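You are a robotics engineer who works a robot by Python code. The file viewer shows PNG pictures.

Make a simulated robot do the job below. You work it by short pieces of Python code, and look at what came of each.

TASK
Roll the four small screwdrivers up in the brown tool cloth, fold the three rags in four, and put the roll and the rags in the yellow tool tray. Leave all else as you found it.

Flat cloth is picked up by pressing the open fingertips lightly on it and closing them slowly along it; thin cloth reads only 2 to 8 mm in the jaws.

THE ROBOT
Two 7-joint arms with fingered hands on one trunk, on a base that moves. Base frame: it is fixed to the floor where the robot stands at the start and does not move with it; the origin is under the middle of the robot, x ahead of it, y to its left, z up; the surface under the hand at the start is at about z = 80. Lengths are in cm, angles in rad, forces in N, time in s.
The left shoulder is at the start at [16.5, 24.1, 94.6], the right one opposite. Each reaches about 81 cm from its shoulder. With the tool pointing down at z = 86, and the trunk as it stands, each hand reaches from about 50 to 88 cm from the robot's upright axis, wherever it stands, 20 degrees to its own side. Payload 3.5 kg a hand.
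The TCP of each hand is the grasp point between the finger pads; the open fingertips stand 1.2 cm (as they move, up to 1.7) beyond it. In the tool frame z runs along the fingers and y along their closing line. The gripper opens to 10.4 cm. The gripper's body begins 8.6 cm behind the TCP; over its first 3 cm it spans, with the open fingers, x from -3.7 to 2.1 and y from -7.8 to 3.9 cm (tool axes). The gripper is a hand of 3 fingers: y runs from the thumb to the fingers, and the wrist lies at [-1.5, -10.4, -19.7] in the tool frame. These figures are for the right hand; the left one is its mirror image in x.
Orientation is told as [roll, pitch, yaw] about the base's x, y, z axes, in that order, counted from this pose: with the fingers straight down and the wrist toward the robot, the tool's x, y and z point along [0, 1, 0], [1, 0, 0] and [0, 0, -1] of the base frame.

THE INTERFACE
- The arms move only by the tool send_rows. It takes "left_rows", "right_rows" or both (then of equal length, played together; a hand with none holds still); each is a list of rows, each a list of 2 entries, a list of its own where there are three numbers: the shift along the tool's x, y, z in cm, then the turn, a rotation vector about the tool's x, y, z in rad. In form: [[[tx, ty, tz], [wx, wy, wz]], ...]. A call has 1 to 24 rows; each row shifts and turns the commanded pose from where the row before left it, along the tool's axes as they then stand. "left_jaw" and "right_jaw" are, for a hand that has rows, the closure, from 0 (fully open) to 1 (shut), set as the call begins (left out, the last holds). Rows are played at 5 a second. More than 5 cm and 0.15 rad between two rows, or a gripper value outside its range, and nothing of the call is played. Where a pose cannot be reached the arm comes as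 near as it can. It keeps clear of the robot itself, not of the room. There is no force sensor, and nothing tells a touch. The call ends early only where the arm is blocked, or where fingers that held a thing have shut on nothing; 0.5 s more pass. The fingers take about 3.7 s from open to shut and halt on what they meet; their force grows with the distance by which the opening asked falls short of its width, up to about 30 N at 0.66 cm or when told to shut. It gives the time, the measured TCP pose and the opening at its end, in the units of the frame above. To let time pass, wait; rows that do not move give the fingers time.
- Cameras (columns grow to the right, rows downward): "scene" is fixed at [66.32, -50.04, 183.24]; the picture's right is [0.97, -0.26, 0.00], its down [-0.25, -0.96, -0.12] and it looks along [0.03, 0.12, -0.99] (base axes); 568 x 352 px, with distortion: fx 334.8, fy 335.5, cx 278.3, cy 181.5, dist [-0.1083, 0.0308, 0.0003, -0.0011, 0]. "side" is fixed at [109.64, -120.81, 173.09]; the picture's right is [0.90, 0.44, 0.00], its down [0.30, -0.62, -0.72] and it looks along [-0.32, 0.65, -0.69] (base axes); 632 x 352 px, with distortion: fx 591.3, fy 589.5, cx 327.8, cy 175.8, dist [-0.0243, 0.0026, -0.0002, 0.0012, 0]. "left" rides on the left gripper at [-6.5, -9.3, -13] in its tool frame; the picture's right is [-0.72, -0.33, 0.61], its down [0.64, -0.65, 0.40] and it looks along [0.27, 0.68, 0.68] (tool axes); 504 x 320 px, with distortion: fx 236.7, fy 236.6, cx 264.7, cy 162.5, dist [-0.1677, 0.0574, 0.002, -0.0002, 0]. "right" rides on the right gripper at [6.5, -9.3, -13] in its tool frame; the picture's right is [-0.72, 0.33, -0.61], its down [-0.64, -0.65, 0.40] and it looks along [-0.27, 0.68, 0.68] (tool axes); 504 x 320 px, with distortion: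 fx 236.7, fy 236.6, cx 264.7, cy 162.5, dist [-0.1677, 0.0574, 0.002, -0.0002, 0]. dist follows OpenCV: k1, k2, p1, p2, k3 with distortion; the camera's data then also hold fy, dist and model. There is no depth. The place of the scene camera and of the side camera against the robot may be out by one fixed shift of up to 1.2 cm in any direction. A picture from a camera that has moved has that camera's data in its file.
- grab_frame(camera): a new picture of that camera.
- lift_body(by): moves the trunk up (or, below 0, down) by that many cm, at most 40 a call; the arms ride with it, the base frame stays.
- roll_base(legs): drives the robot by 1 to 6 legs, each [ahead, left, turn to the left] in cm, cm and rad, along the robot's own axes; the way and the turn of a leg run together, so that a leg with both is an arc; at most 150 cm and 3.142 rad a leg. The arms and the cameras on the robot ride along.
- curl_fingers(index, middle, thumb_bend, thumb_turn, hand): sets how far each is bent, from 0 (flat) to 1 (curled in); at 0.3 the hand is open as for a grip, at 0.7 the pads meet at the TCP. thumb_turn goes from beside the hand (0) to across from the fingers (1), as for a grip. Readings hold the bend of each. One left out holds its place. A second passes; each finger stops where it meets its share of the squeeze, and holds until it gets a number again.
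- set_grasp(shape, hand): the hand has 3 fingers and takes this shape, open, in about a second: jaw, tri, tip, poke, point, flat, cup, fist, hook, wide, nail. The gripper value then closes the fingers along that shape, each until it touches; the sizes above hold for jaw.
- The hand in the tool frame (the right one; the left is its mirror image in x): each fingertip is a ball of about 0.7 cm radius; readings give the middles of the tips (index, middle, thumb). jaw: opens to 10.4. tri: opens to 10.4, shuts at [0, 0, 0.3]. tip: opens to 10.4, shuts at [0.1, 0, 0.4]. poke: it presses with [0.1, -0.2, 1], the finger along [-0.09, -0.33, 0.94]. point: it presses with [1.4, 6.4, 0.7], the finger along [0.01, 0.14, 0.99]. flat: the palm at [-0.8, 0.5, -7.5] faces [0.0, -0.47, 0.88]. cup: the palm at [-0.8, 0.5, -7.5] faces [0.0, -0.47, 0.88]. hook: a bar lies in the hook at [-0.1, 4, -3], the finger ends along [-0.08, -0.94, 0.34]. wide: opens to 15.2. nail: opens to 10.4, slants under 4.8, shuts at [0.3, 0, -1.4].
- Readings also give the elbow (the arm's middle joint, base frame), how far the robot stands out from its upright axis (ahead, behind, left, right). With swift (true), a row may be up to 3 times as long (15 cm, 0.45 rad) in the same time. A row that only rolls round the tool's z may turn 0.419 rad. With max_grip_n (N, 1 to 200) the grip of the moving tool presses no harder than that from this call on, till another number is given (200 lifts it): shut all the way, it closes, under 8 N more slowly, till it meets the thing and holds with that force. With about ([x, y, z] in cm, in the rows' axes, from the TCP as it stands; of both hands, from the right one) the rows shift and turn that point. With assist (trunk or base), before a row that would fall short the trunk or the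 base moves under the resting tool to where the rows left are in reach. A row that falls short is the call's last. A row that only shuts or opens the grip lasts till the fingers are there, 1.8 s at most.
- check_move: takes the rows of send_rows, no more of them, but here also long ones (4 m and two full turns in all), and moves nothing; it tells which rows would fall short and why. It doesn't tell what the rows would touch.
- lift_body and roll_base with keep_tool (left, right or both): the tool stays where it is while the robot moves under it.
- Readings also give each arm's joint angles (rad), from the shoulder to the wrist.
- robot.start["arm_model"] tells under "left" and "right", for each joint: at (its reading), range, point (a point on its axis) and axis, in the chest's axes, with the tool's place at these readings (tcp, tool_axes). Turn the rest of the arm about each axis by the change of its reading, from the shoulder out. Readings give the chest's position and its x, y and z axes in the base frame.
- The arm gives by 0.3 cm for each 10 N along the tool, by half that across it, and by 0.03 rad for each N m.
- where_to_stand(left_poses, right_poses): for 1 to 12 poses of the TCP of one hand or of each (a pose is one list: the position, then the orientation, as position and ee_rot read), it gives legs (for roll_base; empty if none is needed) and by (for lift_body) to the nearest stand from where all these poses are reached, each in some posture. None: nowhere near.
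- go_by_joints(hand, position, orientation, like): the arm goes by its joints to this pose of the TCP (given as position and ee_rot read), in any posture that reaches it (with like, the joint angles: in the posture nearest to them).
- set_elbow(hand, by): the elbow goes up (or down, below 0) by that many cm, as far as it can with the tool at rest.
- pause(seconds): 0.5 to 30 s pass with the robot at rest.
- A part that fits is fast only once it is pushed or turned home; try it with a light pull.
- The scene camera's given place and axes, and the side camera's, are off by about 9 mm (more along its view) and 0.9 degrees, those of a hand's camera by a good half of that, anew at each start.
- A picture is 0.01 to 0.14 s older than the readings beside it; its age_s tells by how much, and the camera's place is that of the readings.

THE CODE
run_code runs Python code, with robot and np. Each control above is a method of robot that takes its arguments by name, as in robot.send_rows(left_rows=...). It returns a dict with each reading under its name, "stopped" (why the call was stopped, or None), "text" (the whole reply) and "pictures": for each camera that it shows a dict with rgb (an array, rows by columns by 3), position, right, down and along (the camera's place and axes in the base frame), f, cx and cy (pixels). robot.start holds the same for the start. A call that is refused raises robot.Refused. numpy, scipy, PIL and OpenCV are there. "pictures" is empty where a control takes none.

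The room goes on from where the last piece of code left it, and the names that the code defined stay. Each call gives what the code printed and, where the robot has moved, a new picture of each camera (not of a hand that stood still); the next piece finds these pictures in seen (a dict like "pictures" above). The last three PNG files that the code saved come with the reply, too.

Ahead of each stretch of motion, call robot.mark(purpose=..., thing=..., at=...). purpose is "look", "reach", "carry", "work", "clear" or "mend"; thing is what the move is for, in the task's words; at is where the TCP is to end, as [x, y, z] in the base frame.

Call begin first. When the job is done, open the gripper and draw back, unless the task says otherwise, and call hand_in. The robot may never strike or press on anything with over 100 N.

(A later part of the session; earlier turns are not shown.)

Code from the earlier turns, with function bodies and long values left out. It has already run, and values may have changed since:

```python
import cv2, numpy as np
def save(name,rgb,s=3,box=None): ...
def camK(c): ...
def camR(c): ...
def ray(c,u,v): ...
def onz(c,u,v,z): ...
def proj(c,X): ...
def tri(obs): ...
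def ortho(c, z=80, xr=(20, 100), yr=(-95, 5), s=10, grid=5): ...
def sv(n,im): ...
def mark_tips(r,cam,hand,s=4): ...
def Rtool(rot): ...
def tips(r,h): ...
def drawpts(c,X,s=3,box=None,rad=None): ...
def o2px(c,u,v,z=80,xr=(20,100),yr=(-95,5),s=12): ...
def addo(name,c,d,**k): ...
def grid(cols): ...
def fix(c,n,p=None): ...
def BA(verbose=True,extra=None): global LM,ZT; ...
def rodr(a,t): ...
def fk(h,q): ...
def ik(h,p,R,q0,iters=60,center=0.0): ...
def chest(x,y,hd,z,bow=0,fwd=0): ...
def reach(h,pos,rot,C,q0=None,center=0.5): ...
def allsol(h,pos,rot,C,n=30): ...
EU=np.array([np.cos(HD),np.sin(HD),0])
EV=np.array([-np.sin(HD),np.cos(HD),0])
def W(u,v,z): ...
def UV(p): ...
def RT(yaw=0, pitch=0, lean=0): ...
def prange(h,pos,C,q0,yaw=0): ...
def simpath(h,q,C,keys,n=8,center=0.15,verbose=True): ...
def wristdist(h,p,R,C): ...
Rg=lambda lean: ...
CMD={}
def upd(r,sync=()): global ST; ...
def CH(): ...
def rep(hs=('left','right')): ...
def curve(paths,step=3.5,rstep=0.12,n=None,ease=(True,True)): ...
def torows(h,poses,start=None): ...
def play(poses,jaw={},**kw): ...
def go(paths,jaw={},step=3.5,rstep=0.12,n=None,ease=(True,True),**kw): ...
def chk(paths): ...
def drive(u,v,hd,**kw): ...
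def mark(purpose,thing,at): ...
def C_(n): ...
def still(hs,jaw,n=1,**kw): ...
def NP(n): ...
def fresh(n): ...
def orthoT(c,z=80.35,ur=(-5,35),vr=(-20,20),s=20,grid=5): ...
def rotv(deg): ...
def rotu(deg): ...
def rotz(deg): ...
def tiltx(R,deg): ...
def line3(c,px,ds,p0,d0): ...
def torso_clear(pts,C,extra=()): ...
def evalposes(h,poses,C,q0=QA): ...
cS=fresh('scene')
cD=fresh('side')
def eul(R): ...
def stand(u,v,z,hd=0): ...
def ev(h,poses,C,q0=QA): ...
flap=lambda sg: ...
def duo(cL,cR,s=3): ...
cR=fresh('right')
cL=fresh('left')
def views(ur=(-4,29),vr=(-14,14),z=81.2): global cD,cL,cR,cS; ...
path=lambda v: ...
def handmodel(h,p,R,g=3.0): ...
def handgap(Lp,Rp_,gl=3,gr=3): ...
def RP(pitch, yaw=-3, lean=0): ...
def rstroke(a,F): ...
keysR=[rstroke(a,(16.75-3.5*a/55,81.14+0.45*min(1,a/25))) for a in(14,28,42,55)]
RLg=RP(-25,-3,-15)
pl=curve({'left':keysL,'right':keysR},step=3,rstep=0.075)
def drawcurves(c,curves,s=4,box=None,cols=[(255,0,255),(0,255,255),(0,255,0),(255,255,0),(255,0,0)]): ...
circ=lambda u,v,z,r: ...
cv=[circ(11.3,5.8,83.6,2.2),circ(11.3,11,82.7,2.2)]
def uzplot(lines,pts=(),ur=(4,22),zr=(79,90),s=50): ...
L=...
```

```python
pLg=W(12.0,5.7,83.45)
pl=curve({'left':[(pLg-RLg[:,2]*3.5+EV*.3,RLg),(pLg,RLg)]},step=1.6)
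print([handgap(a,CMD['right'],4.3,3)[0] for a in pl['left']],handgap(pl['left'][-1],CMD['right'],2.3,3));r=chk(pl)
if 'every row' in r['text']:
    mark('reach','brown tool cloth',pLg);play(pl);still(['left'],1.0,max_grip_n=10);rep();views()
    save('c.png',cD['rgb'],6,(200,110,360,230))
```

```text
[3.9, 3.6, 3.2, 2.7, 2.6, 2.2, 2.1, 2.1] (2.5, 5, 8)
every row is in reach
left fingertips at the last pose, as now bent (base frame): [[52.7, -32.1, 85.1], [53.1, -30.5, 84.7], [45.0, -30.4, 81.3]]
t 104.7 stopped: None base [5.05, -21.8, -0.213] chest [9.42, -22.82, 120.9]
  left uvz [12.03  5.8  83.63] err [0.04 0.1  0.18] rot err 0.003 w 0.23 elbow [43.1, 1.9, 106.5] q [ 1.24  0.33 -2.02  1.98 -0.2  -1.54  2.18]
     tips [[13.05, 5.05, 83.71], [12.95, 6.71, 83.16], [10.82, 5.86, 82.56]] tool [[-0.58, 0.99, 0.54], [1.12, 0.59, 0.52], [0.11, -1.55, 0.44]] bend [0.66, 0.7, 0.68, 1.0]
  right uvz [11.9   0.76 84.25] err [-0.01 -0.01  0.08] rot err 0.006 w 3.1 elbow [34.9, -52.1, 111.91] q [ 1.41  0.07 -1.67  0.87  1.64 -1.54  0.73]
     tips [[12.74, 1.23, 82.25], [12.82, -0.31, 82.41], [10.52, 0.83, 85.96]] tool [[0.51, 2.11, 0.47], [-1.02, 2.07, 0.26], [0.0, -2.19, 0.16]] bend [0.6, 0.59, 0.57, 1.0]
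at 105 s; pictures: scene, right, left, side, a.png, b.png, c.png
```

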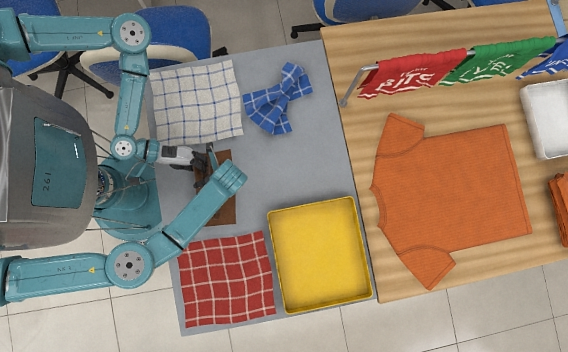

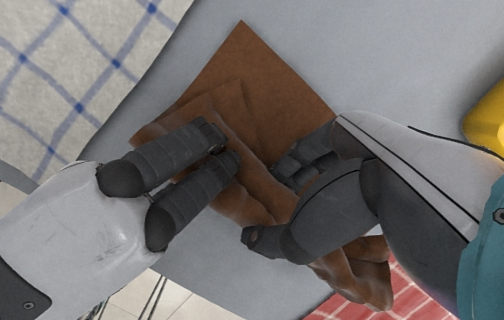

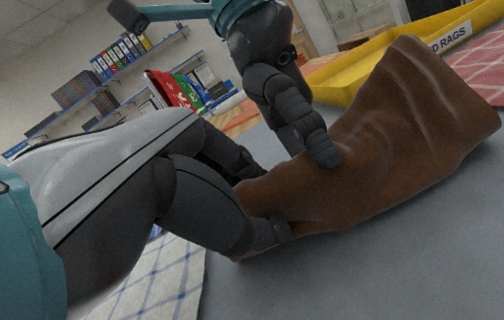

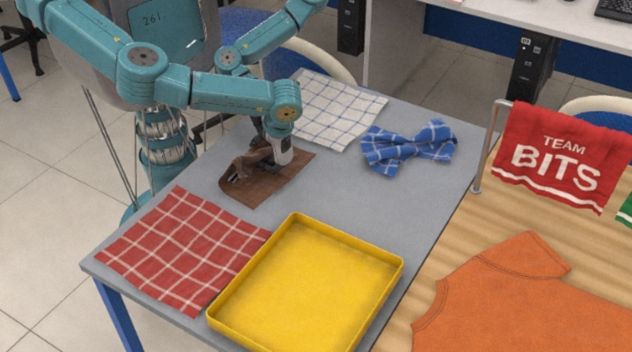

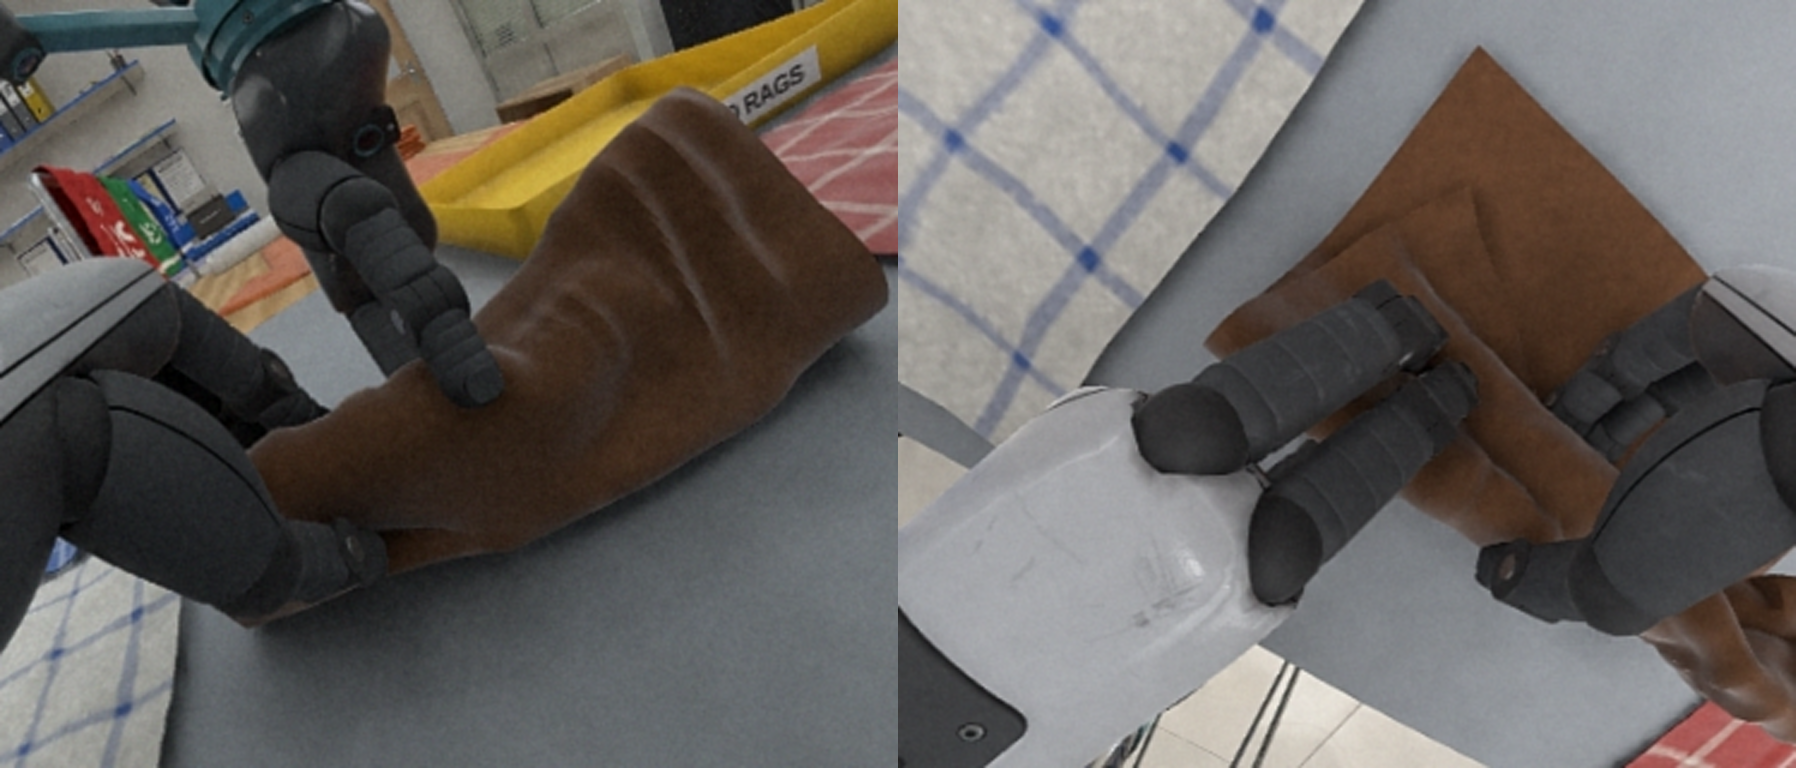

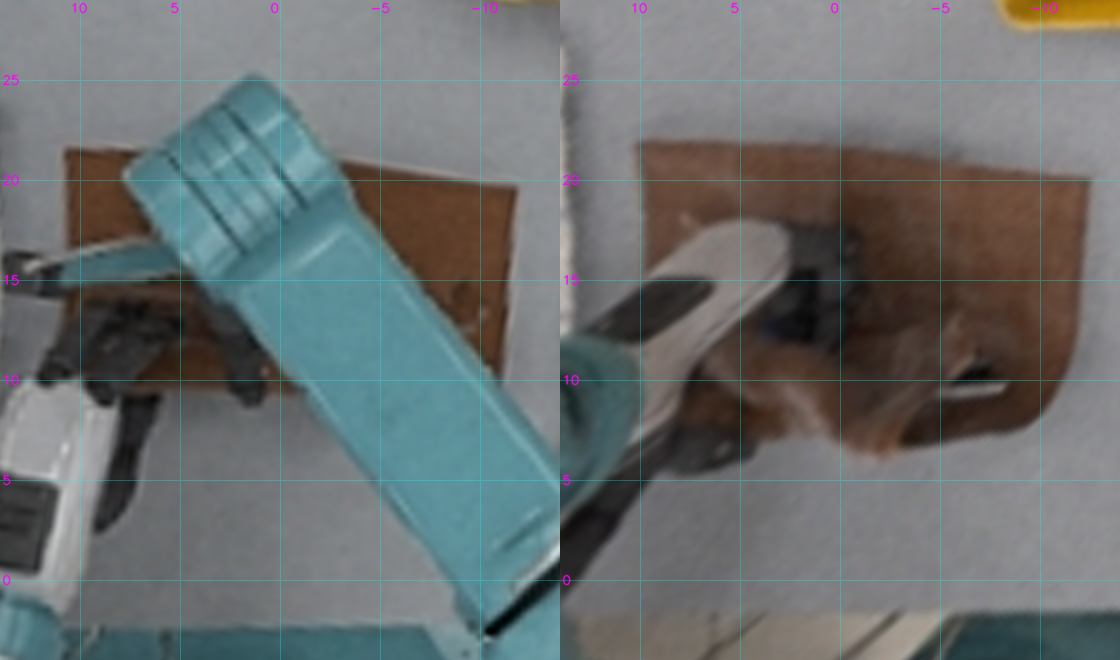

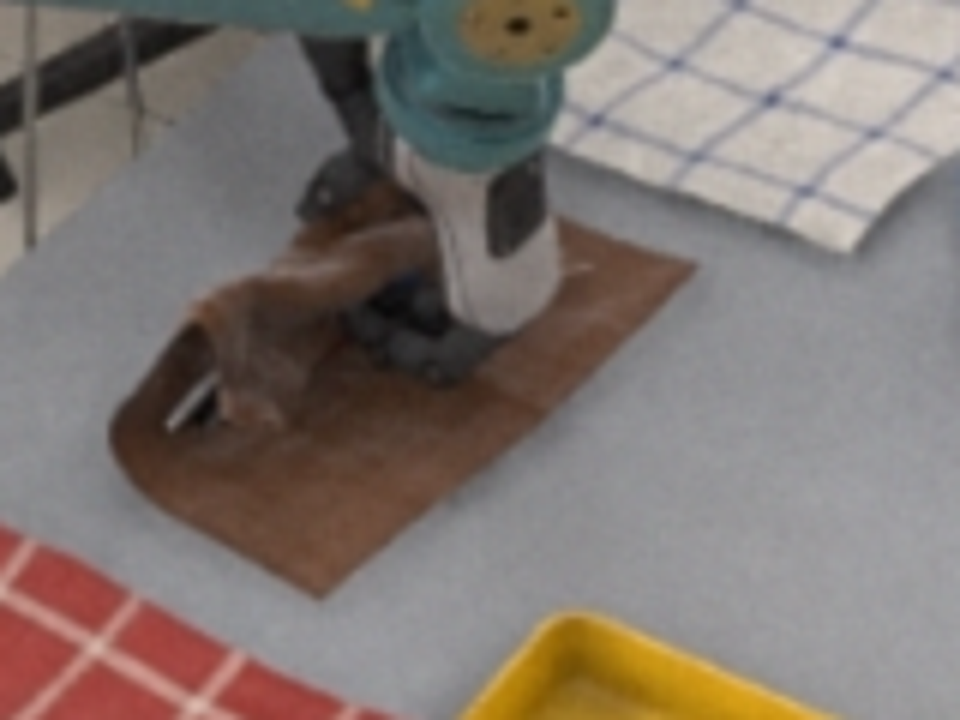

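```python
save('a.png',cD['rgb'],11,(210,130,310,215));save('b.png',cR['rgb'],4,(110,50,410,320));save('c.png',cL['rgb'],4,(200,20,504,290))
print(UV(tri([(cL,130+685/2.4,90/2.4),(cD,200+198/6,110+310/6)])[0]))
```

```text
[12.67 -9.07 89.07]
at 105 s; pictures: a.png, b.png, c.png
```

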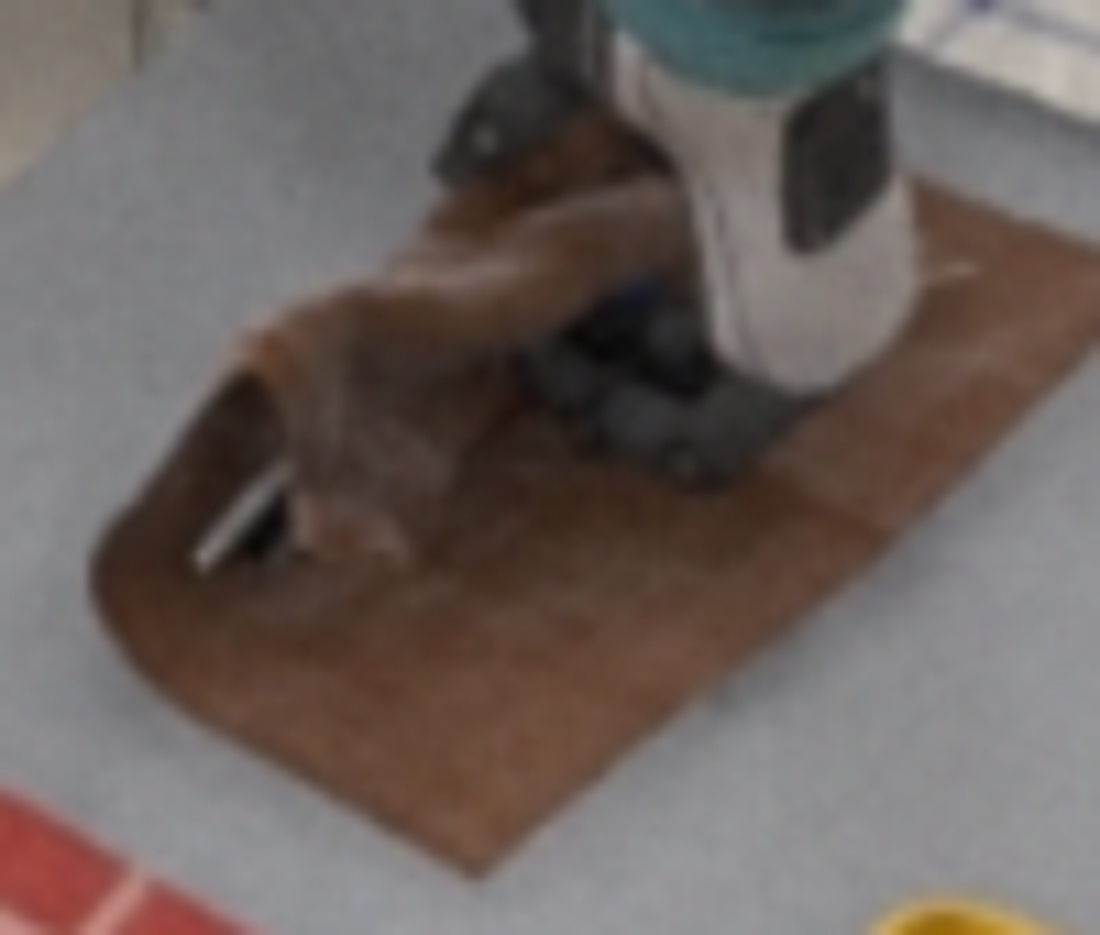

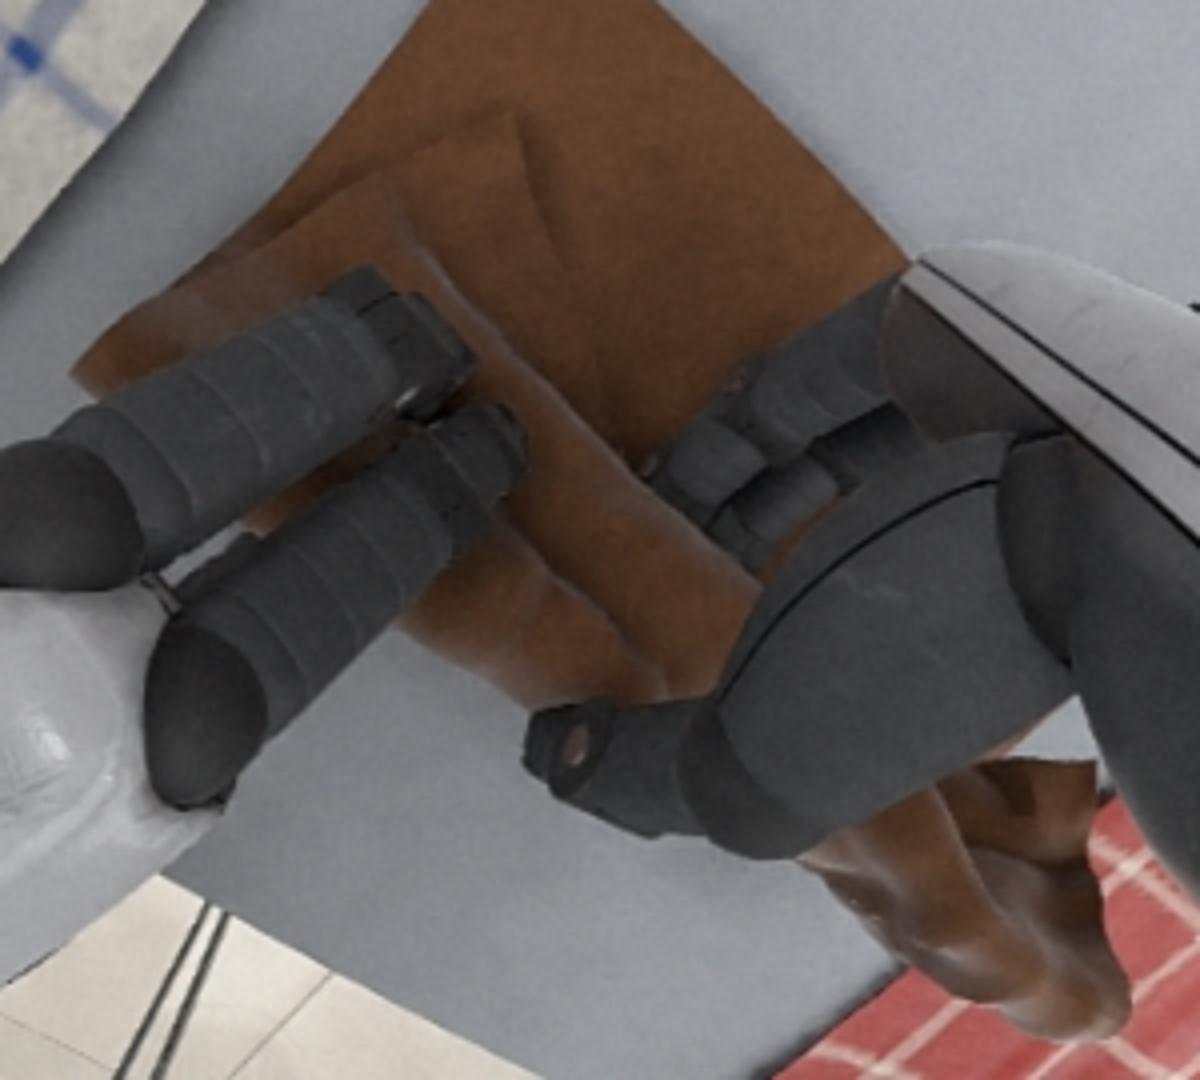

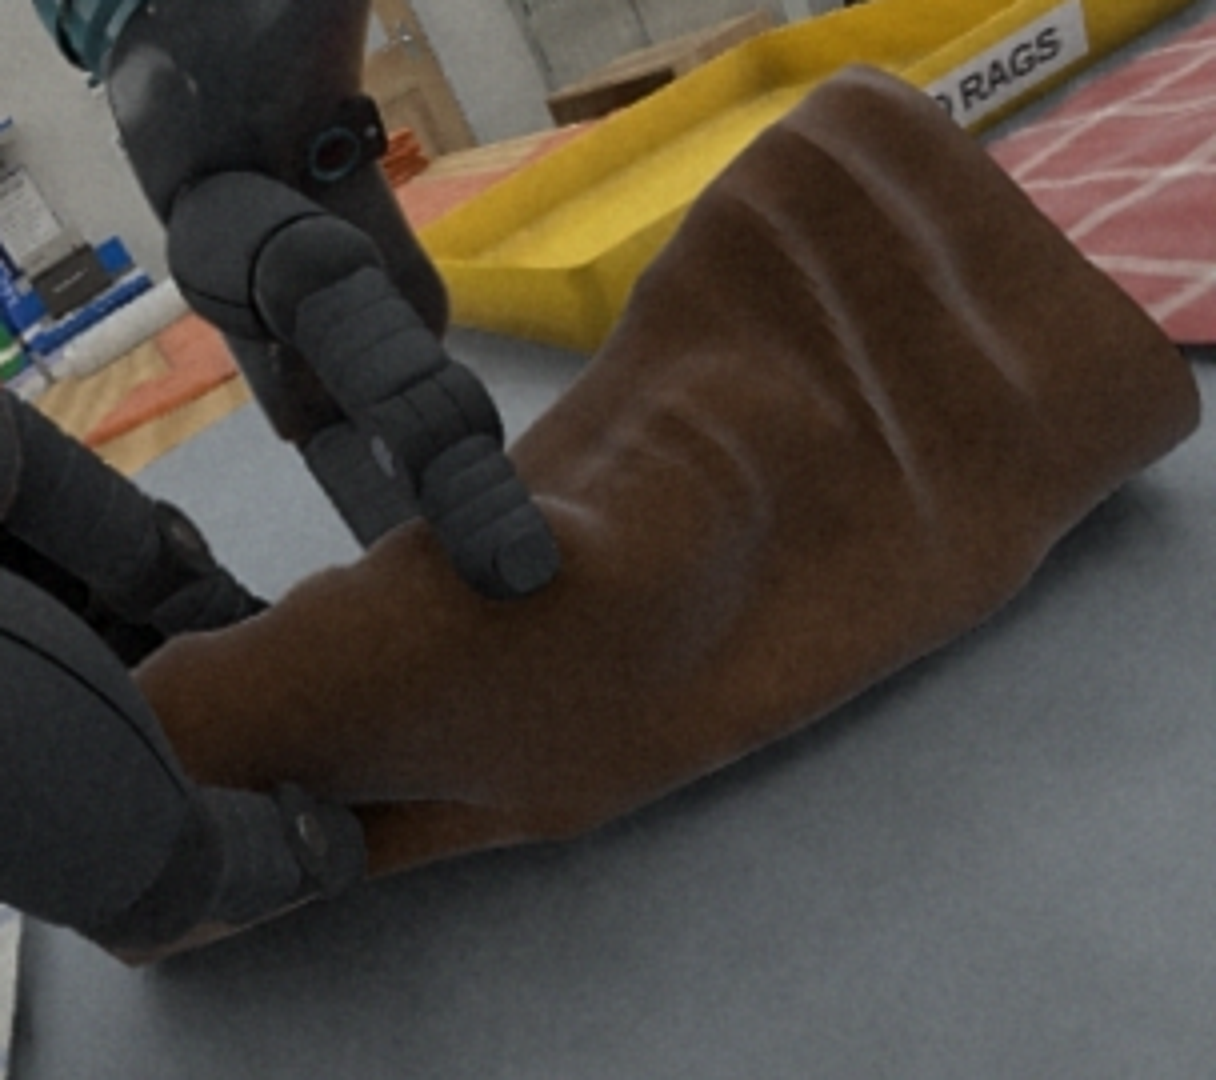

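```python
def rf(u,z,a,g,v=0.75): R=RP(a);return (W(u,v,z)-R@np.array([0,g,.38]),R)
print(UV(rf(12.8,82.3,55,2.1)[0]),UV(CMD['right'][0]))
seq=[rf(12.95,82.15,55,2.35),rf(13.2,81.95,55,2.65),rf(13.5,81.8,55,2.95),rf(13.9,81.7,55,3.2),rf(14.4,81.7,55,3.3)]
sav=CMD['right'];CMD['right']=seq[-1]
p2=curve({'right':[rf(16.3,83,51,3.3,0.3),rf(18,86.5,40,3.3,-2),rf(19.5,89.5,20,3.3,-7)]},step=1.7,rstep=0.08);CMD['right']=sav
pl={'right':seq+p2['right']}
print([handgap(CMD['left'],b,1,3.3)[0] for b in pl['right']]);r=chk(pl)
if 'every row' in r['text']:
    mark('mend','brown tool cloth',pl['right'][-1][0]);play(pl,{'right':0.5});rep();views()
    save('c.png',cD['rgb'],6,(200,110,360,230))
```

```text
[11.91  0.8  84.24] [11.91  0.77 84.17]
[2.5, 2.5, 2.4, 2.4, 2.4, 2.5, 3.1, 4.0, 5.0, 6.1, 7.1, 8.2, 9.2, 10.1, 10.7, 10.9]
every row is in reach
right fingertips at the last pose, as now bent (base frame): [[53.9, -43.5, 90.0], [53.6, -45.0, 90.0], [50.1, -43.4, 91.5]]
t 110.0 stopped: None base [5.05, -21.8, -0.213] chest [9.43, -22.83, 120.98]
  left uvz [12.03  5.73 83.45] err [0.03 0.03 0.  ] rot err 0.003 w 0.23 elbow [43.1, 1.8, 106.5] q [ 1.23  0.32 -2.02  1.97 -0.19 -1.54  2.18]
     tips [[12.75, 5.03, 83.6], [12.44, 6.68, 82.94], [11.11, 5.86, 82.79]] tool [[-0.59, 0.75, 0.35], [1.09, 0.11, 0.34], [0.13, -1.12, 0.18]] bend [0.69, 0.72, 0.67, 1.0]
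  right uvz [16.49 -6.72 90.96] err [-0.03  0.12 -0.03] rot err 0.007 w 5.25 elbow [30.3, -65.1, 118.1] q [ 1.61  0.54 -1.71  1.67  1.21 -1.26  1.14]
     tips [[19.55, -6.29, 89.41], [19.46, -8.0, 89.45], [13.21, -6.58, 91.82]] tool [[0.57, 3.39, 0.42], [-1.14, 3.36, 0.38], [-0.01, -3.38, 0.31]] bend [0.5, 0.5, 0.5, 1.0]
at 110 s; pictures: scene, right, side, a.png, b.png, c.png
```

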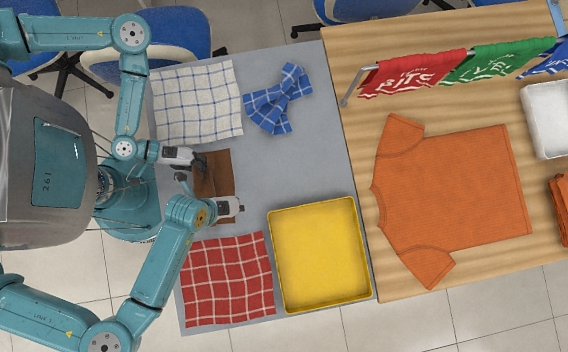

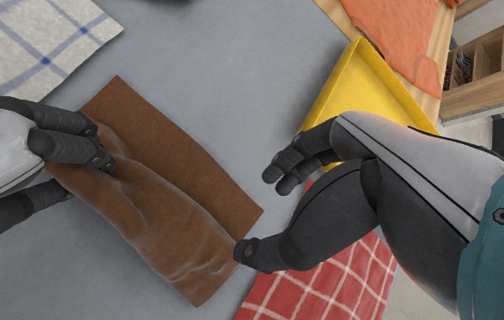

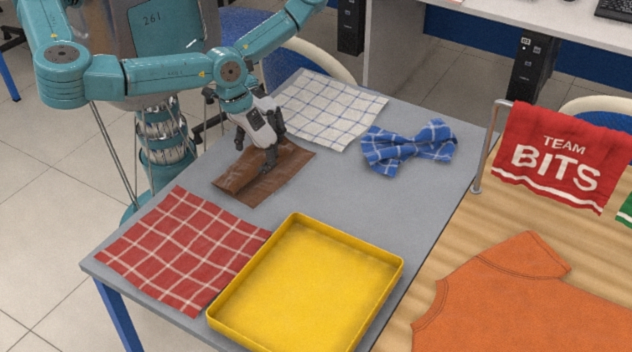

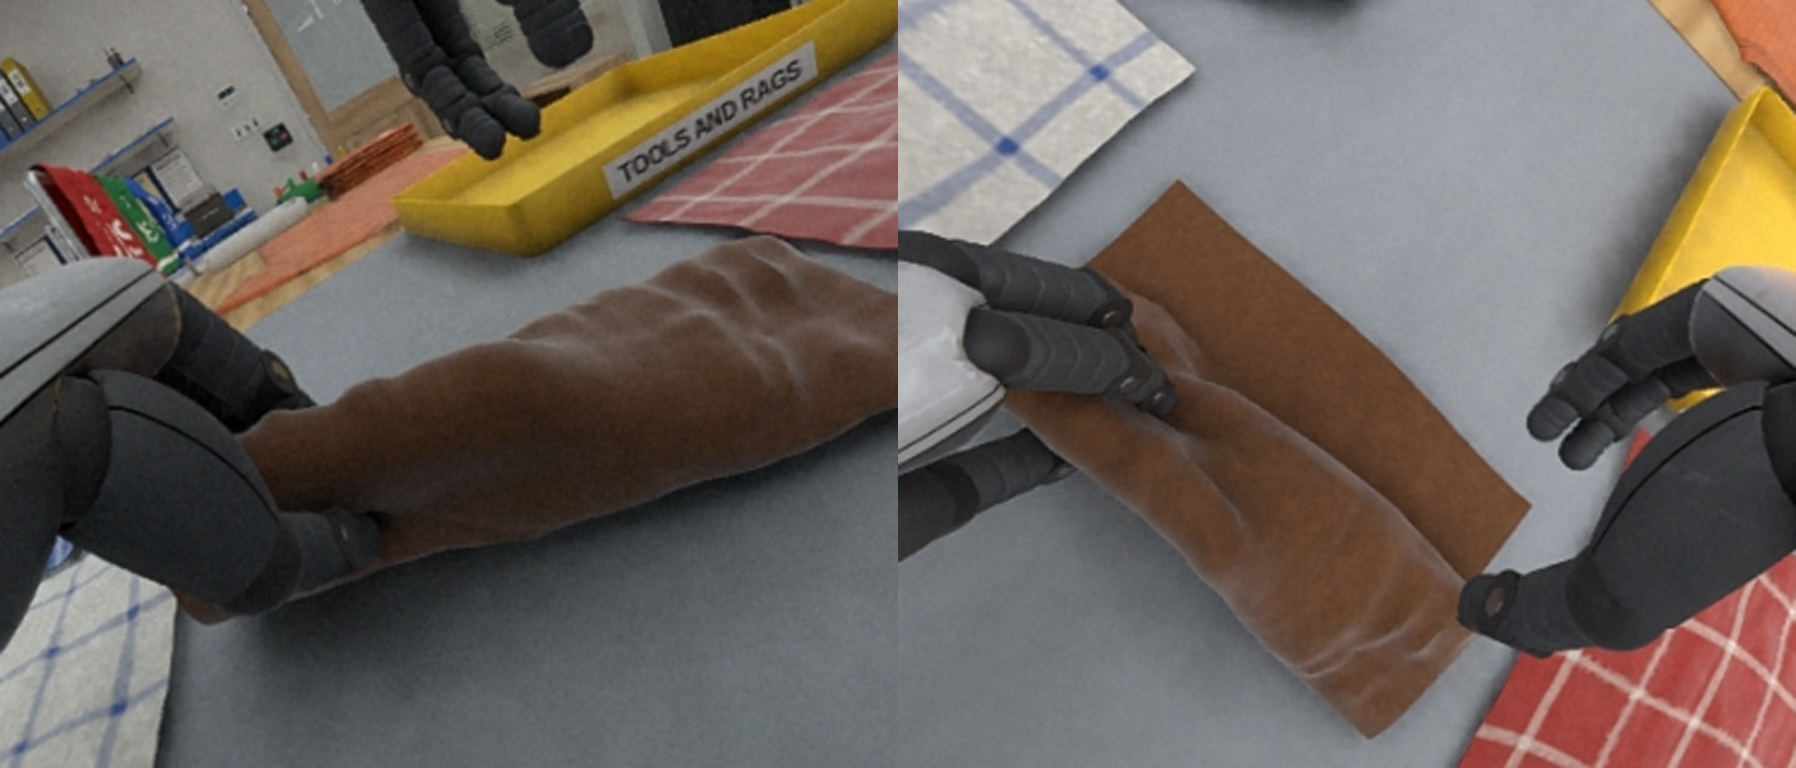

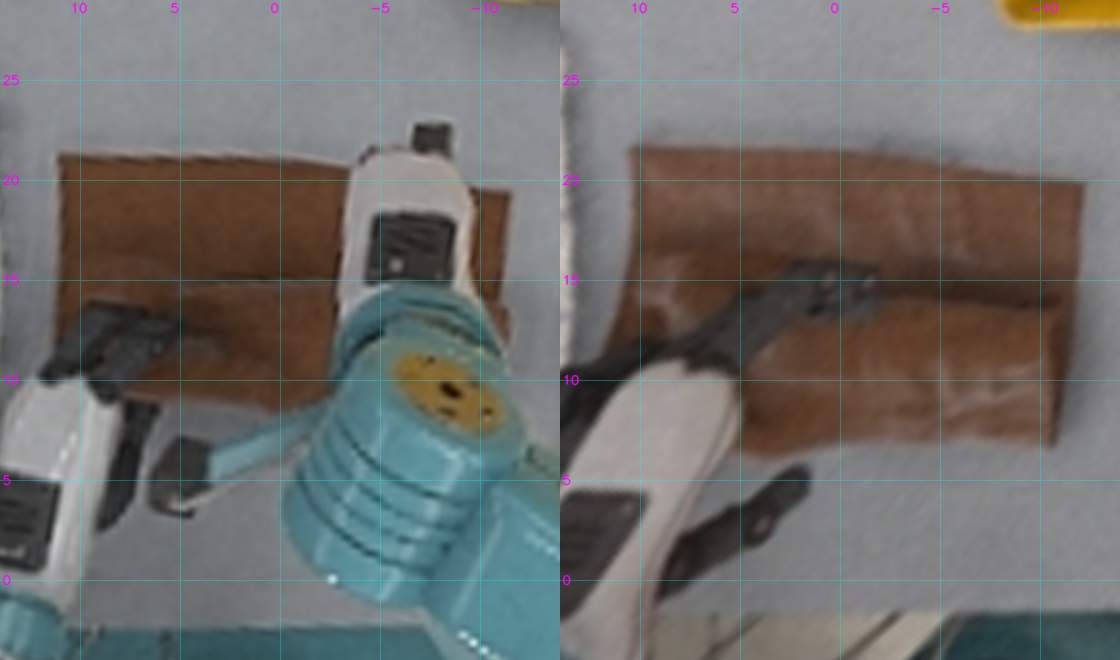

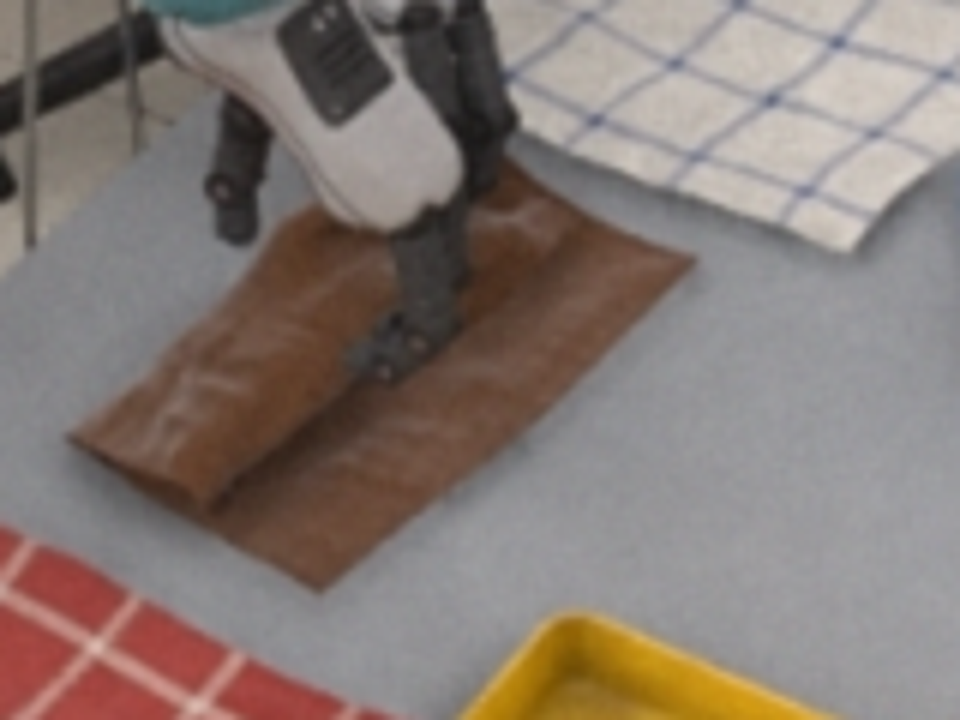

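```python
def avg(n,k=6):
    cs=[fresh(n) for i in range(k)];c=dict(cs[-1]);c['rgb']=np.mean([x['rgb'].astype(float) for x in cs],0).round().astype(np.uint8);return c
def enh(im,lo=15,hi=170): return (np.clip((im.astype(float)-lo)/(hi-lo),0,1)**0.9*255).astype(np.uint8)
cD=avg('side');cR=avg('right');cS=avg('scene')
save('a.png',enh(cD['rgb']),11,(205,130,322,215));save('b.png',enh(cR['rgb']),5,(35,65,275,315));save('c.png',enh(cS['rgb']),10,(180,140,260,235))
```

```text
at 110 s; pictures: a.png, b.png, c.png
```

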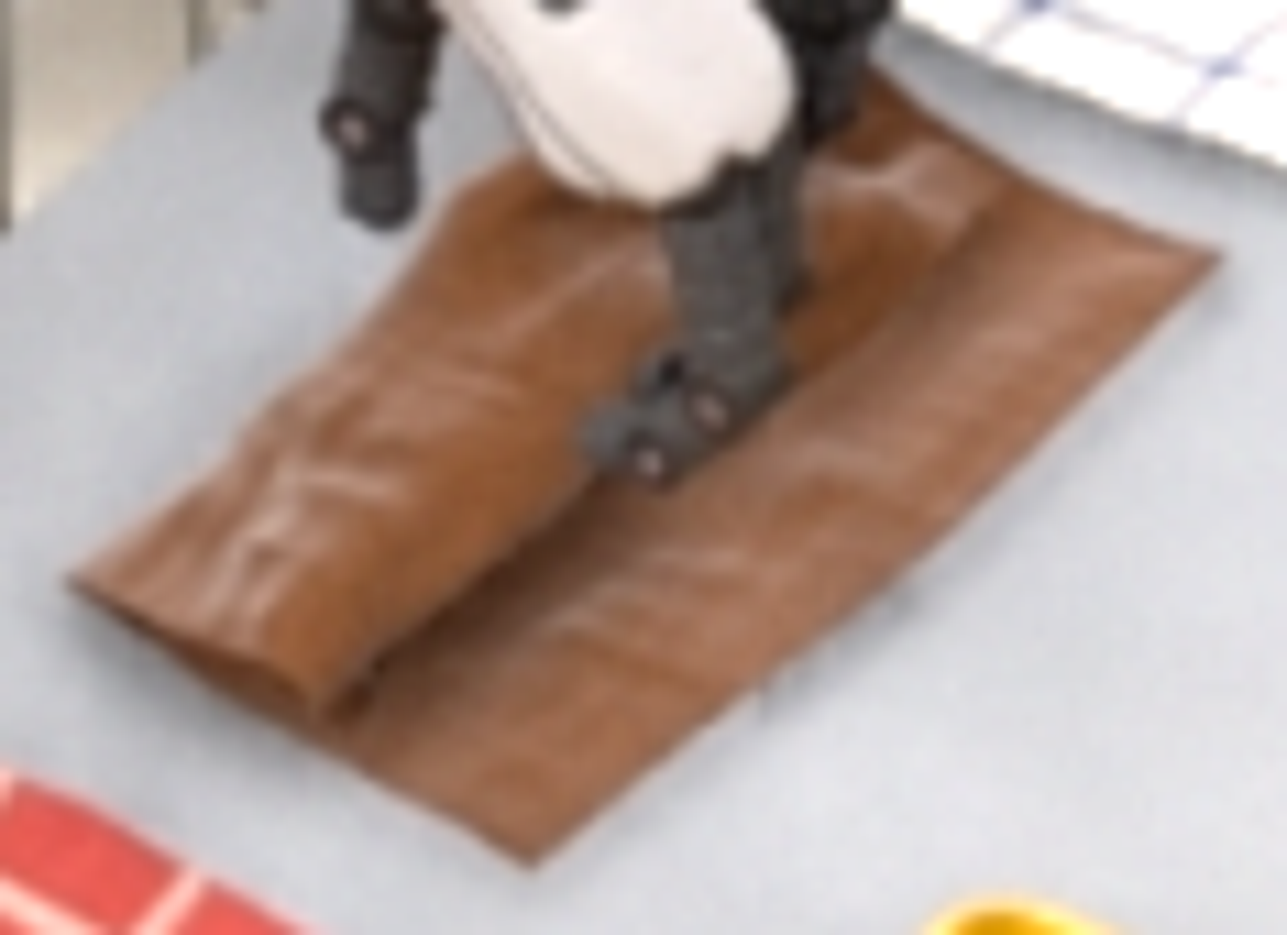

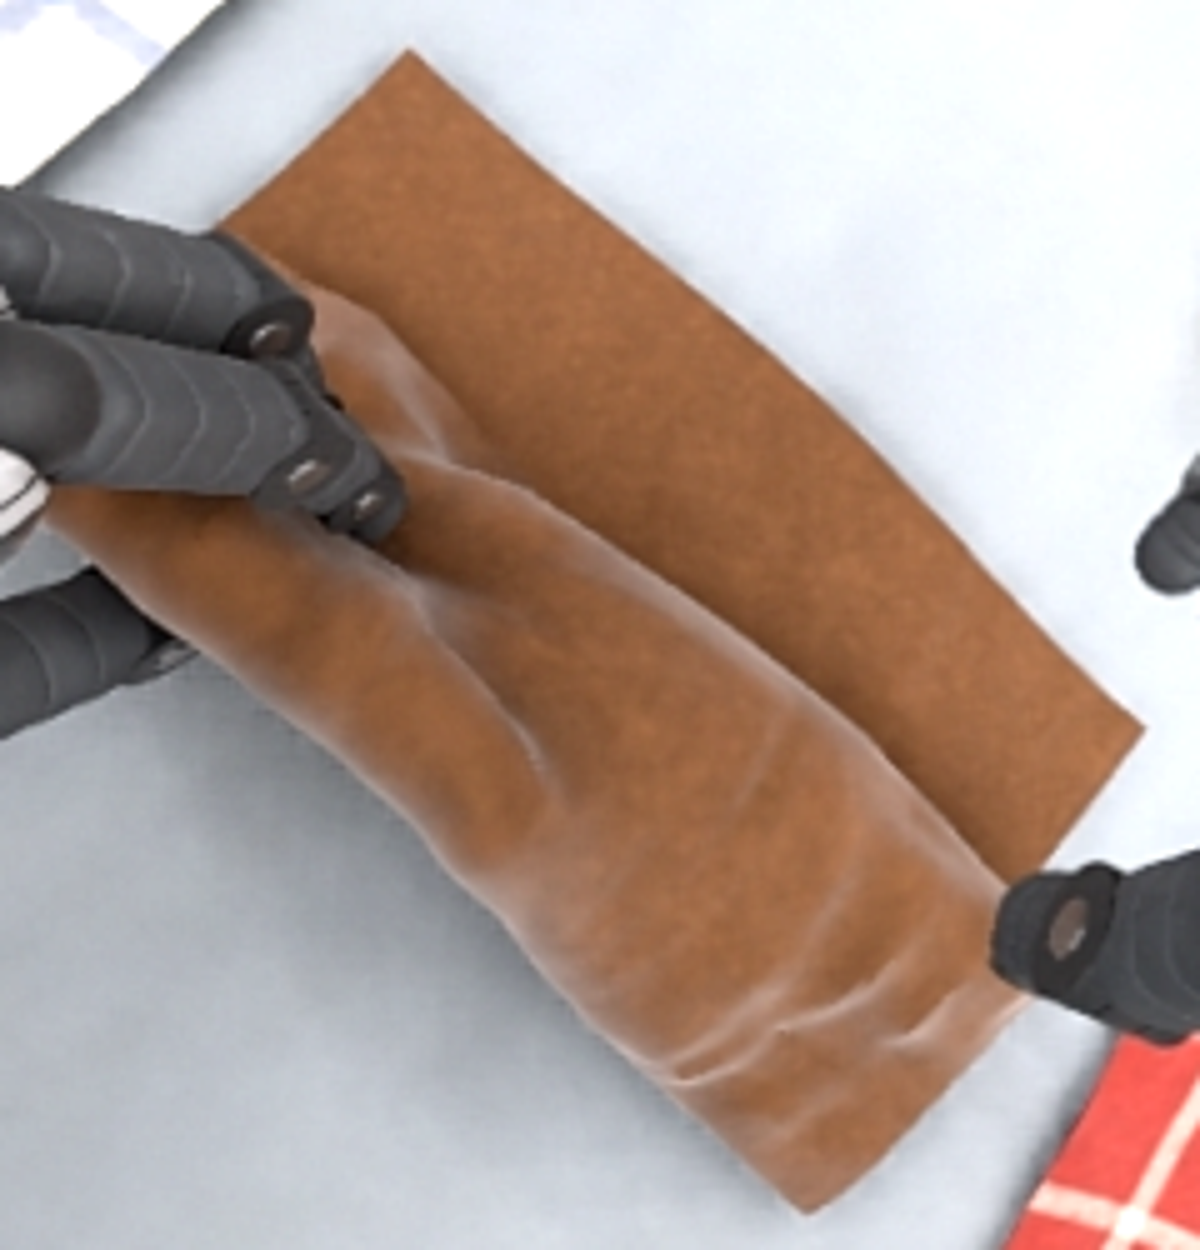

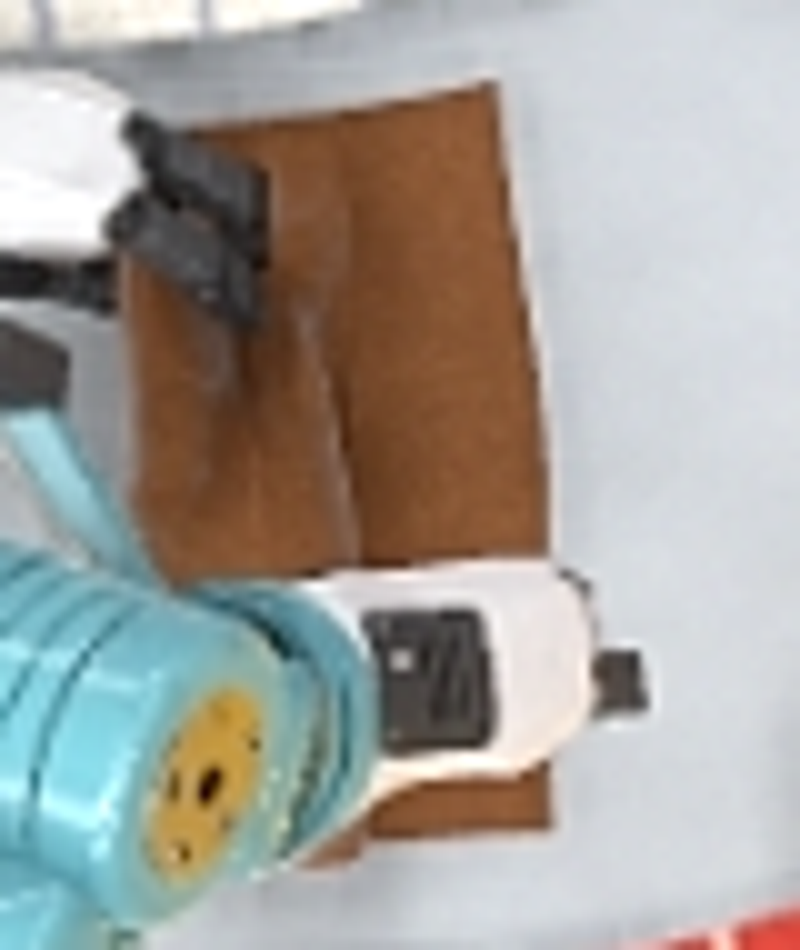

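```python
cL=avg('left')
def T(*o): X,e=tri(o);print(UV(X),e);return X
A=T((cD,205+530/11-.5,130+866/11-.5),(cR,35+1145/5-.5,65+728/5-.5))
B=T((cD,205+68/11-.5,130+582/11-.5),(cR,35+808/5-.5,65+1215/5-.5))
Cc=T((cD,205+318/11-.5,130+712/11-.5),(cR,35+1032/5-.5,65+1003/5-.5))
Fl=T((cD,205+1222/11-.5,130+258/11-.5),(cR,35+410/5-.5,65+48/5-.5))
print(np.linalg.norm(A-B),np.linalg.norm(B-Cc))
sv('a.png',np.hstack([enh(orthoT(cR,81.5,(2,24),(-14,14),s=28)),enh(orthoT(cD,81.5,(2,24),(-14,14),s=28))]))
save('b.png',enh(cL['rgb']),4,(190,80,504,280))
```

```text
[ 19.24 -11.52  80.33] [0.05, 0.05]
[  6.17 -10.26  80.64] [0.06, 0.06]
[ 12.96 -11.45  81.54] [0.77, 0.77]
[21.23 11.18 80.51] [0.13, 0.13]
13.12913508093074 6.949916275940919
at 110 s; pictures: a.png, b.png
```

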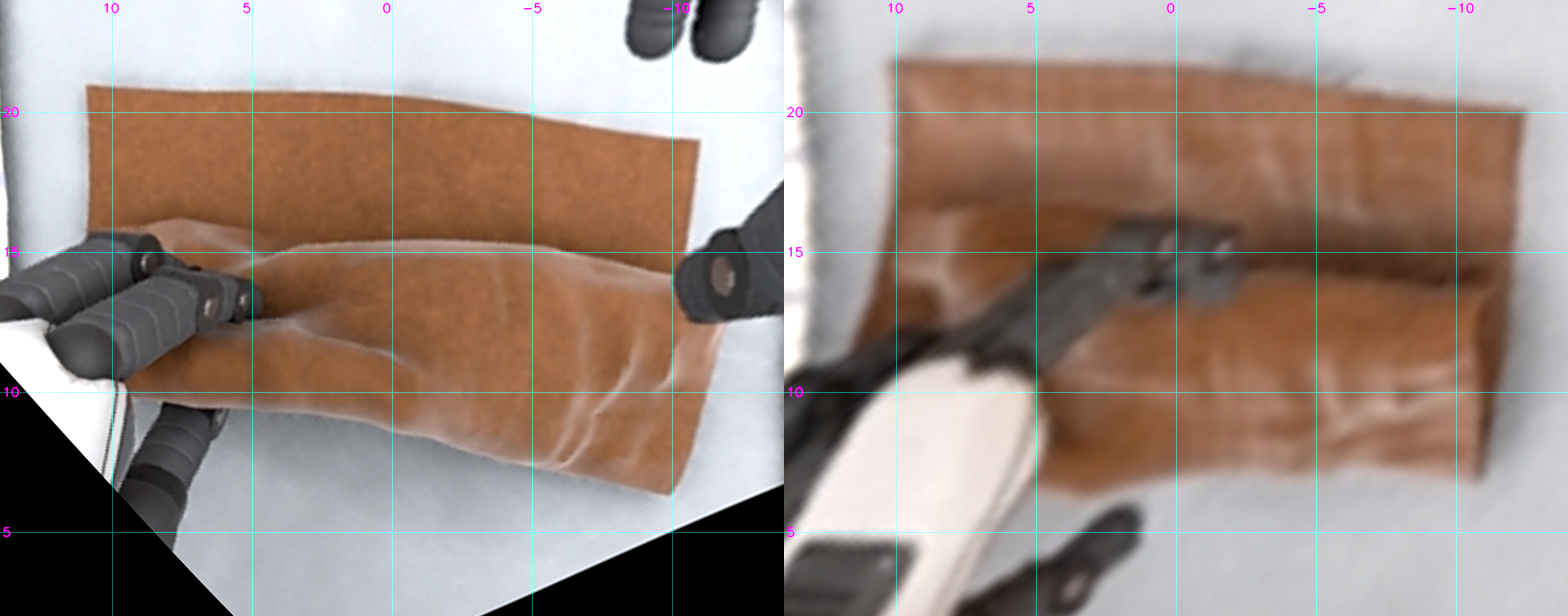

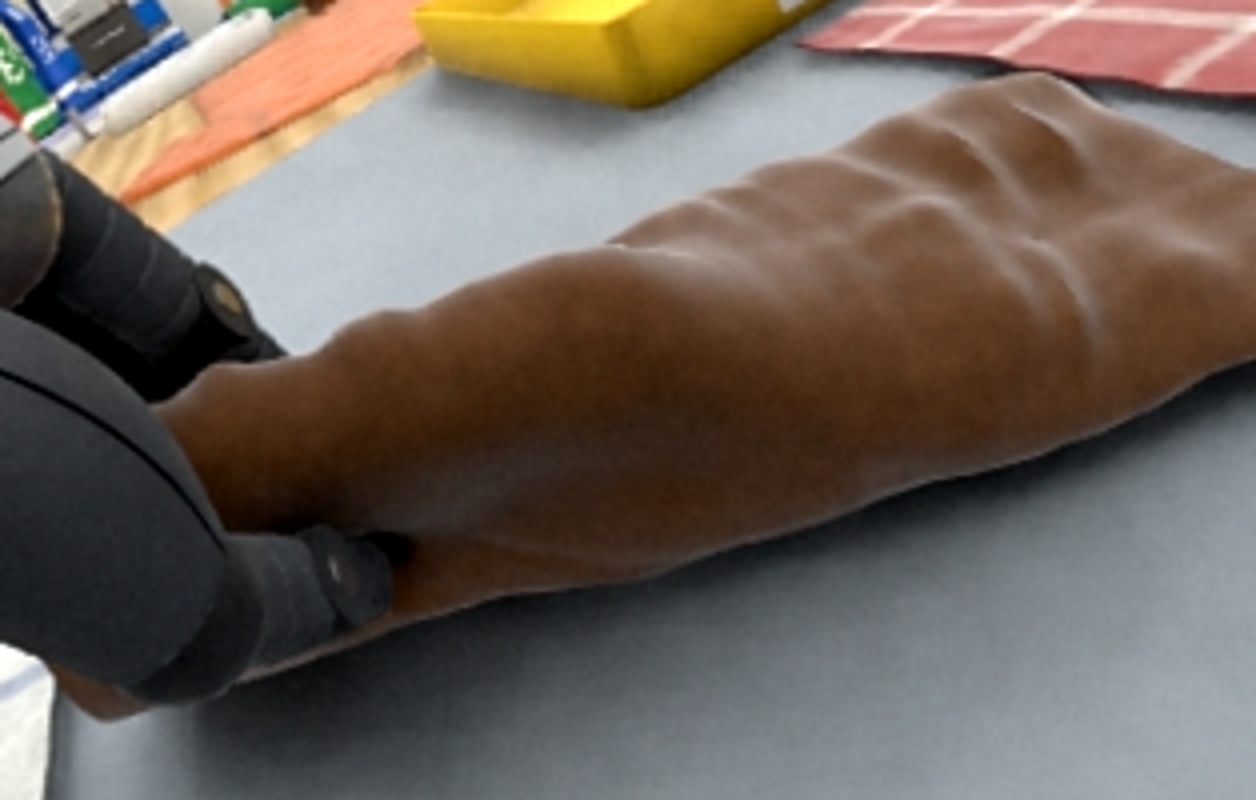

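```python
mark('clear','brown tool cloth',W(9.5,9.8,87))
p,R=CMD['left']
play({'left':[(p-EU*d,R) for d in(0.1,.3,.6,1.0)]},{'left':0.7})
Rp=RP(-2,-4)
pl=curve({'left':[(W(9.3,6.8,85.6),RP(-20,-3,-12)),(W(9,10,87.5),Rp)],'right':[(W(12,-9,89.5),RP(10,-4)),(W(8,-9.6,86),Rp)]},step=2,rstep=0.09)
print([handgap(a,b,2.3,2.3)[0] for a,b in zip(pl['left'],pl['right'])])
mark('reach','brown tool cloth',W(8,-9.6,86));play(pl,{'right':0.72});rep();views(ur=(0,26))
cD=avg('side');save('c.png',enh(cD['rgb']),9,(195,120,332,215))
```

```text
[11.3, 10.9, 10.1, 7.4, 4.7, 2.6, 1.6, 1.5, 1.6]
t 113.3 stopped: None base [5.05, -21.8, -0.213] chest [9.41, -22.83, 121.04]
  left uvz [ 9.02 10.02 87.53] err [0.02 0.02 0.03] rot err 0.003 w 3.1 elbow [44.9, 3.0, 110.9] q [ 1.37  0.38 -1.77  2.13  0.49 -1.66  1.85]
     tips [[11.18, 9.32, 87.19], [11.27, 10.96, 87.2], [6.62, 10.23, 87.07]] tool [[-0.54, 2.19, 0.41], [1.1, 2.17, 0.4], [0.04, -2.42, 0.38]] bend [0.59, 0.58, 0.58, 1.0]
  right uvz [ 7.94 -9.57 85.96] err [-0.06  0.04 -0.04] rot err 0.006 w 2.96 elbow [23.5, -70.8, 114.0] q [ 1.44  0.81 -1.9   2.25  0.39 -1.31  1.69]
     tips [[10.03, -9.14, 85.66], [10.05, -10.76, 85.69], [5.73, -9.42, 85.59]] tool [[0.57, 2.05, 0.37], [-1.05, 2.17, 0.34], [0.0, -2.23, 0.3]] bend [0.59, 0.59, 0.59, 1.0]
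at 113 s; pictures: scene, right, left, side, a.png, b.png, c.png
```

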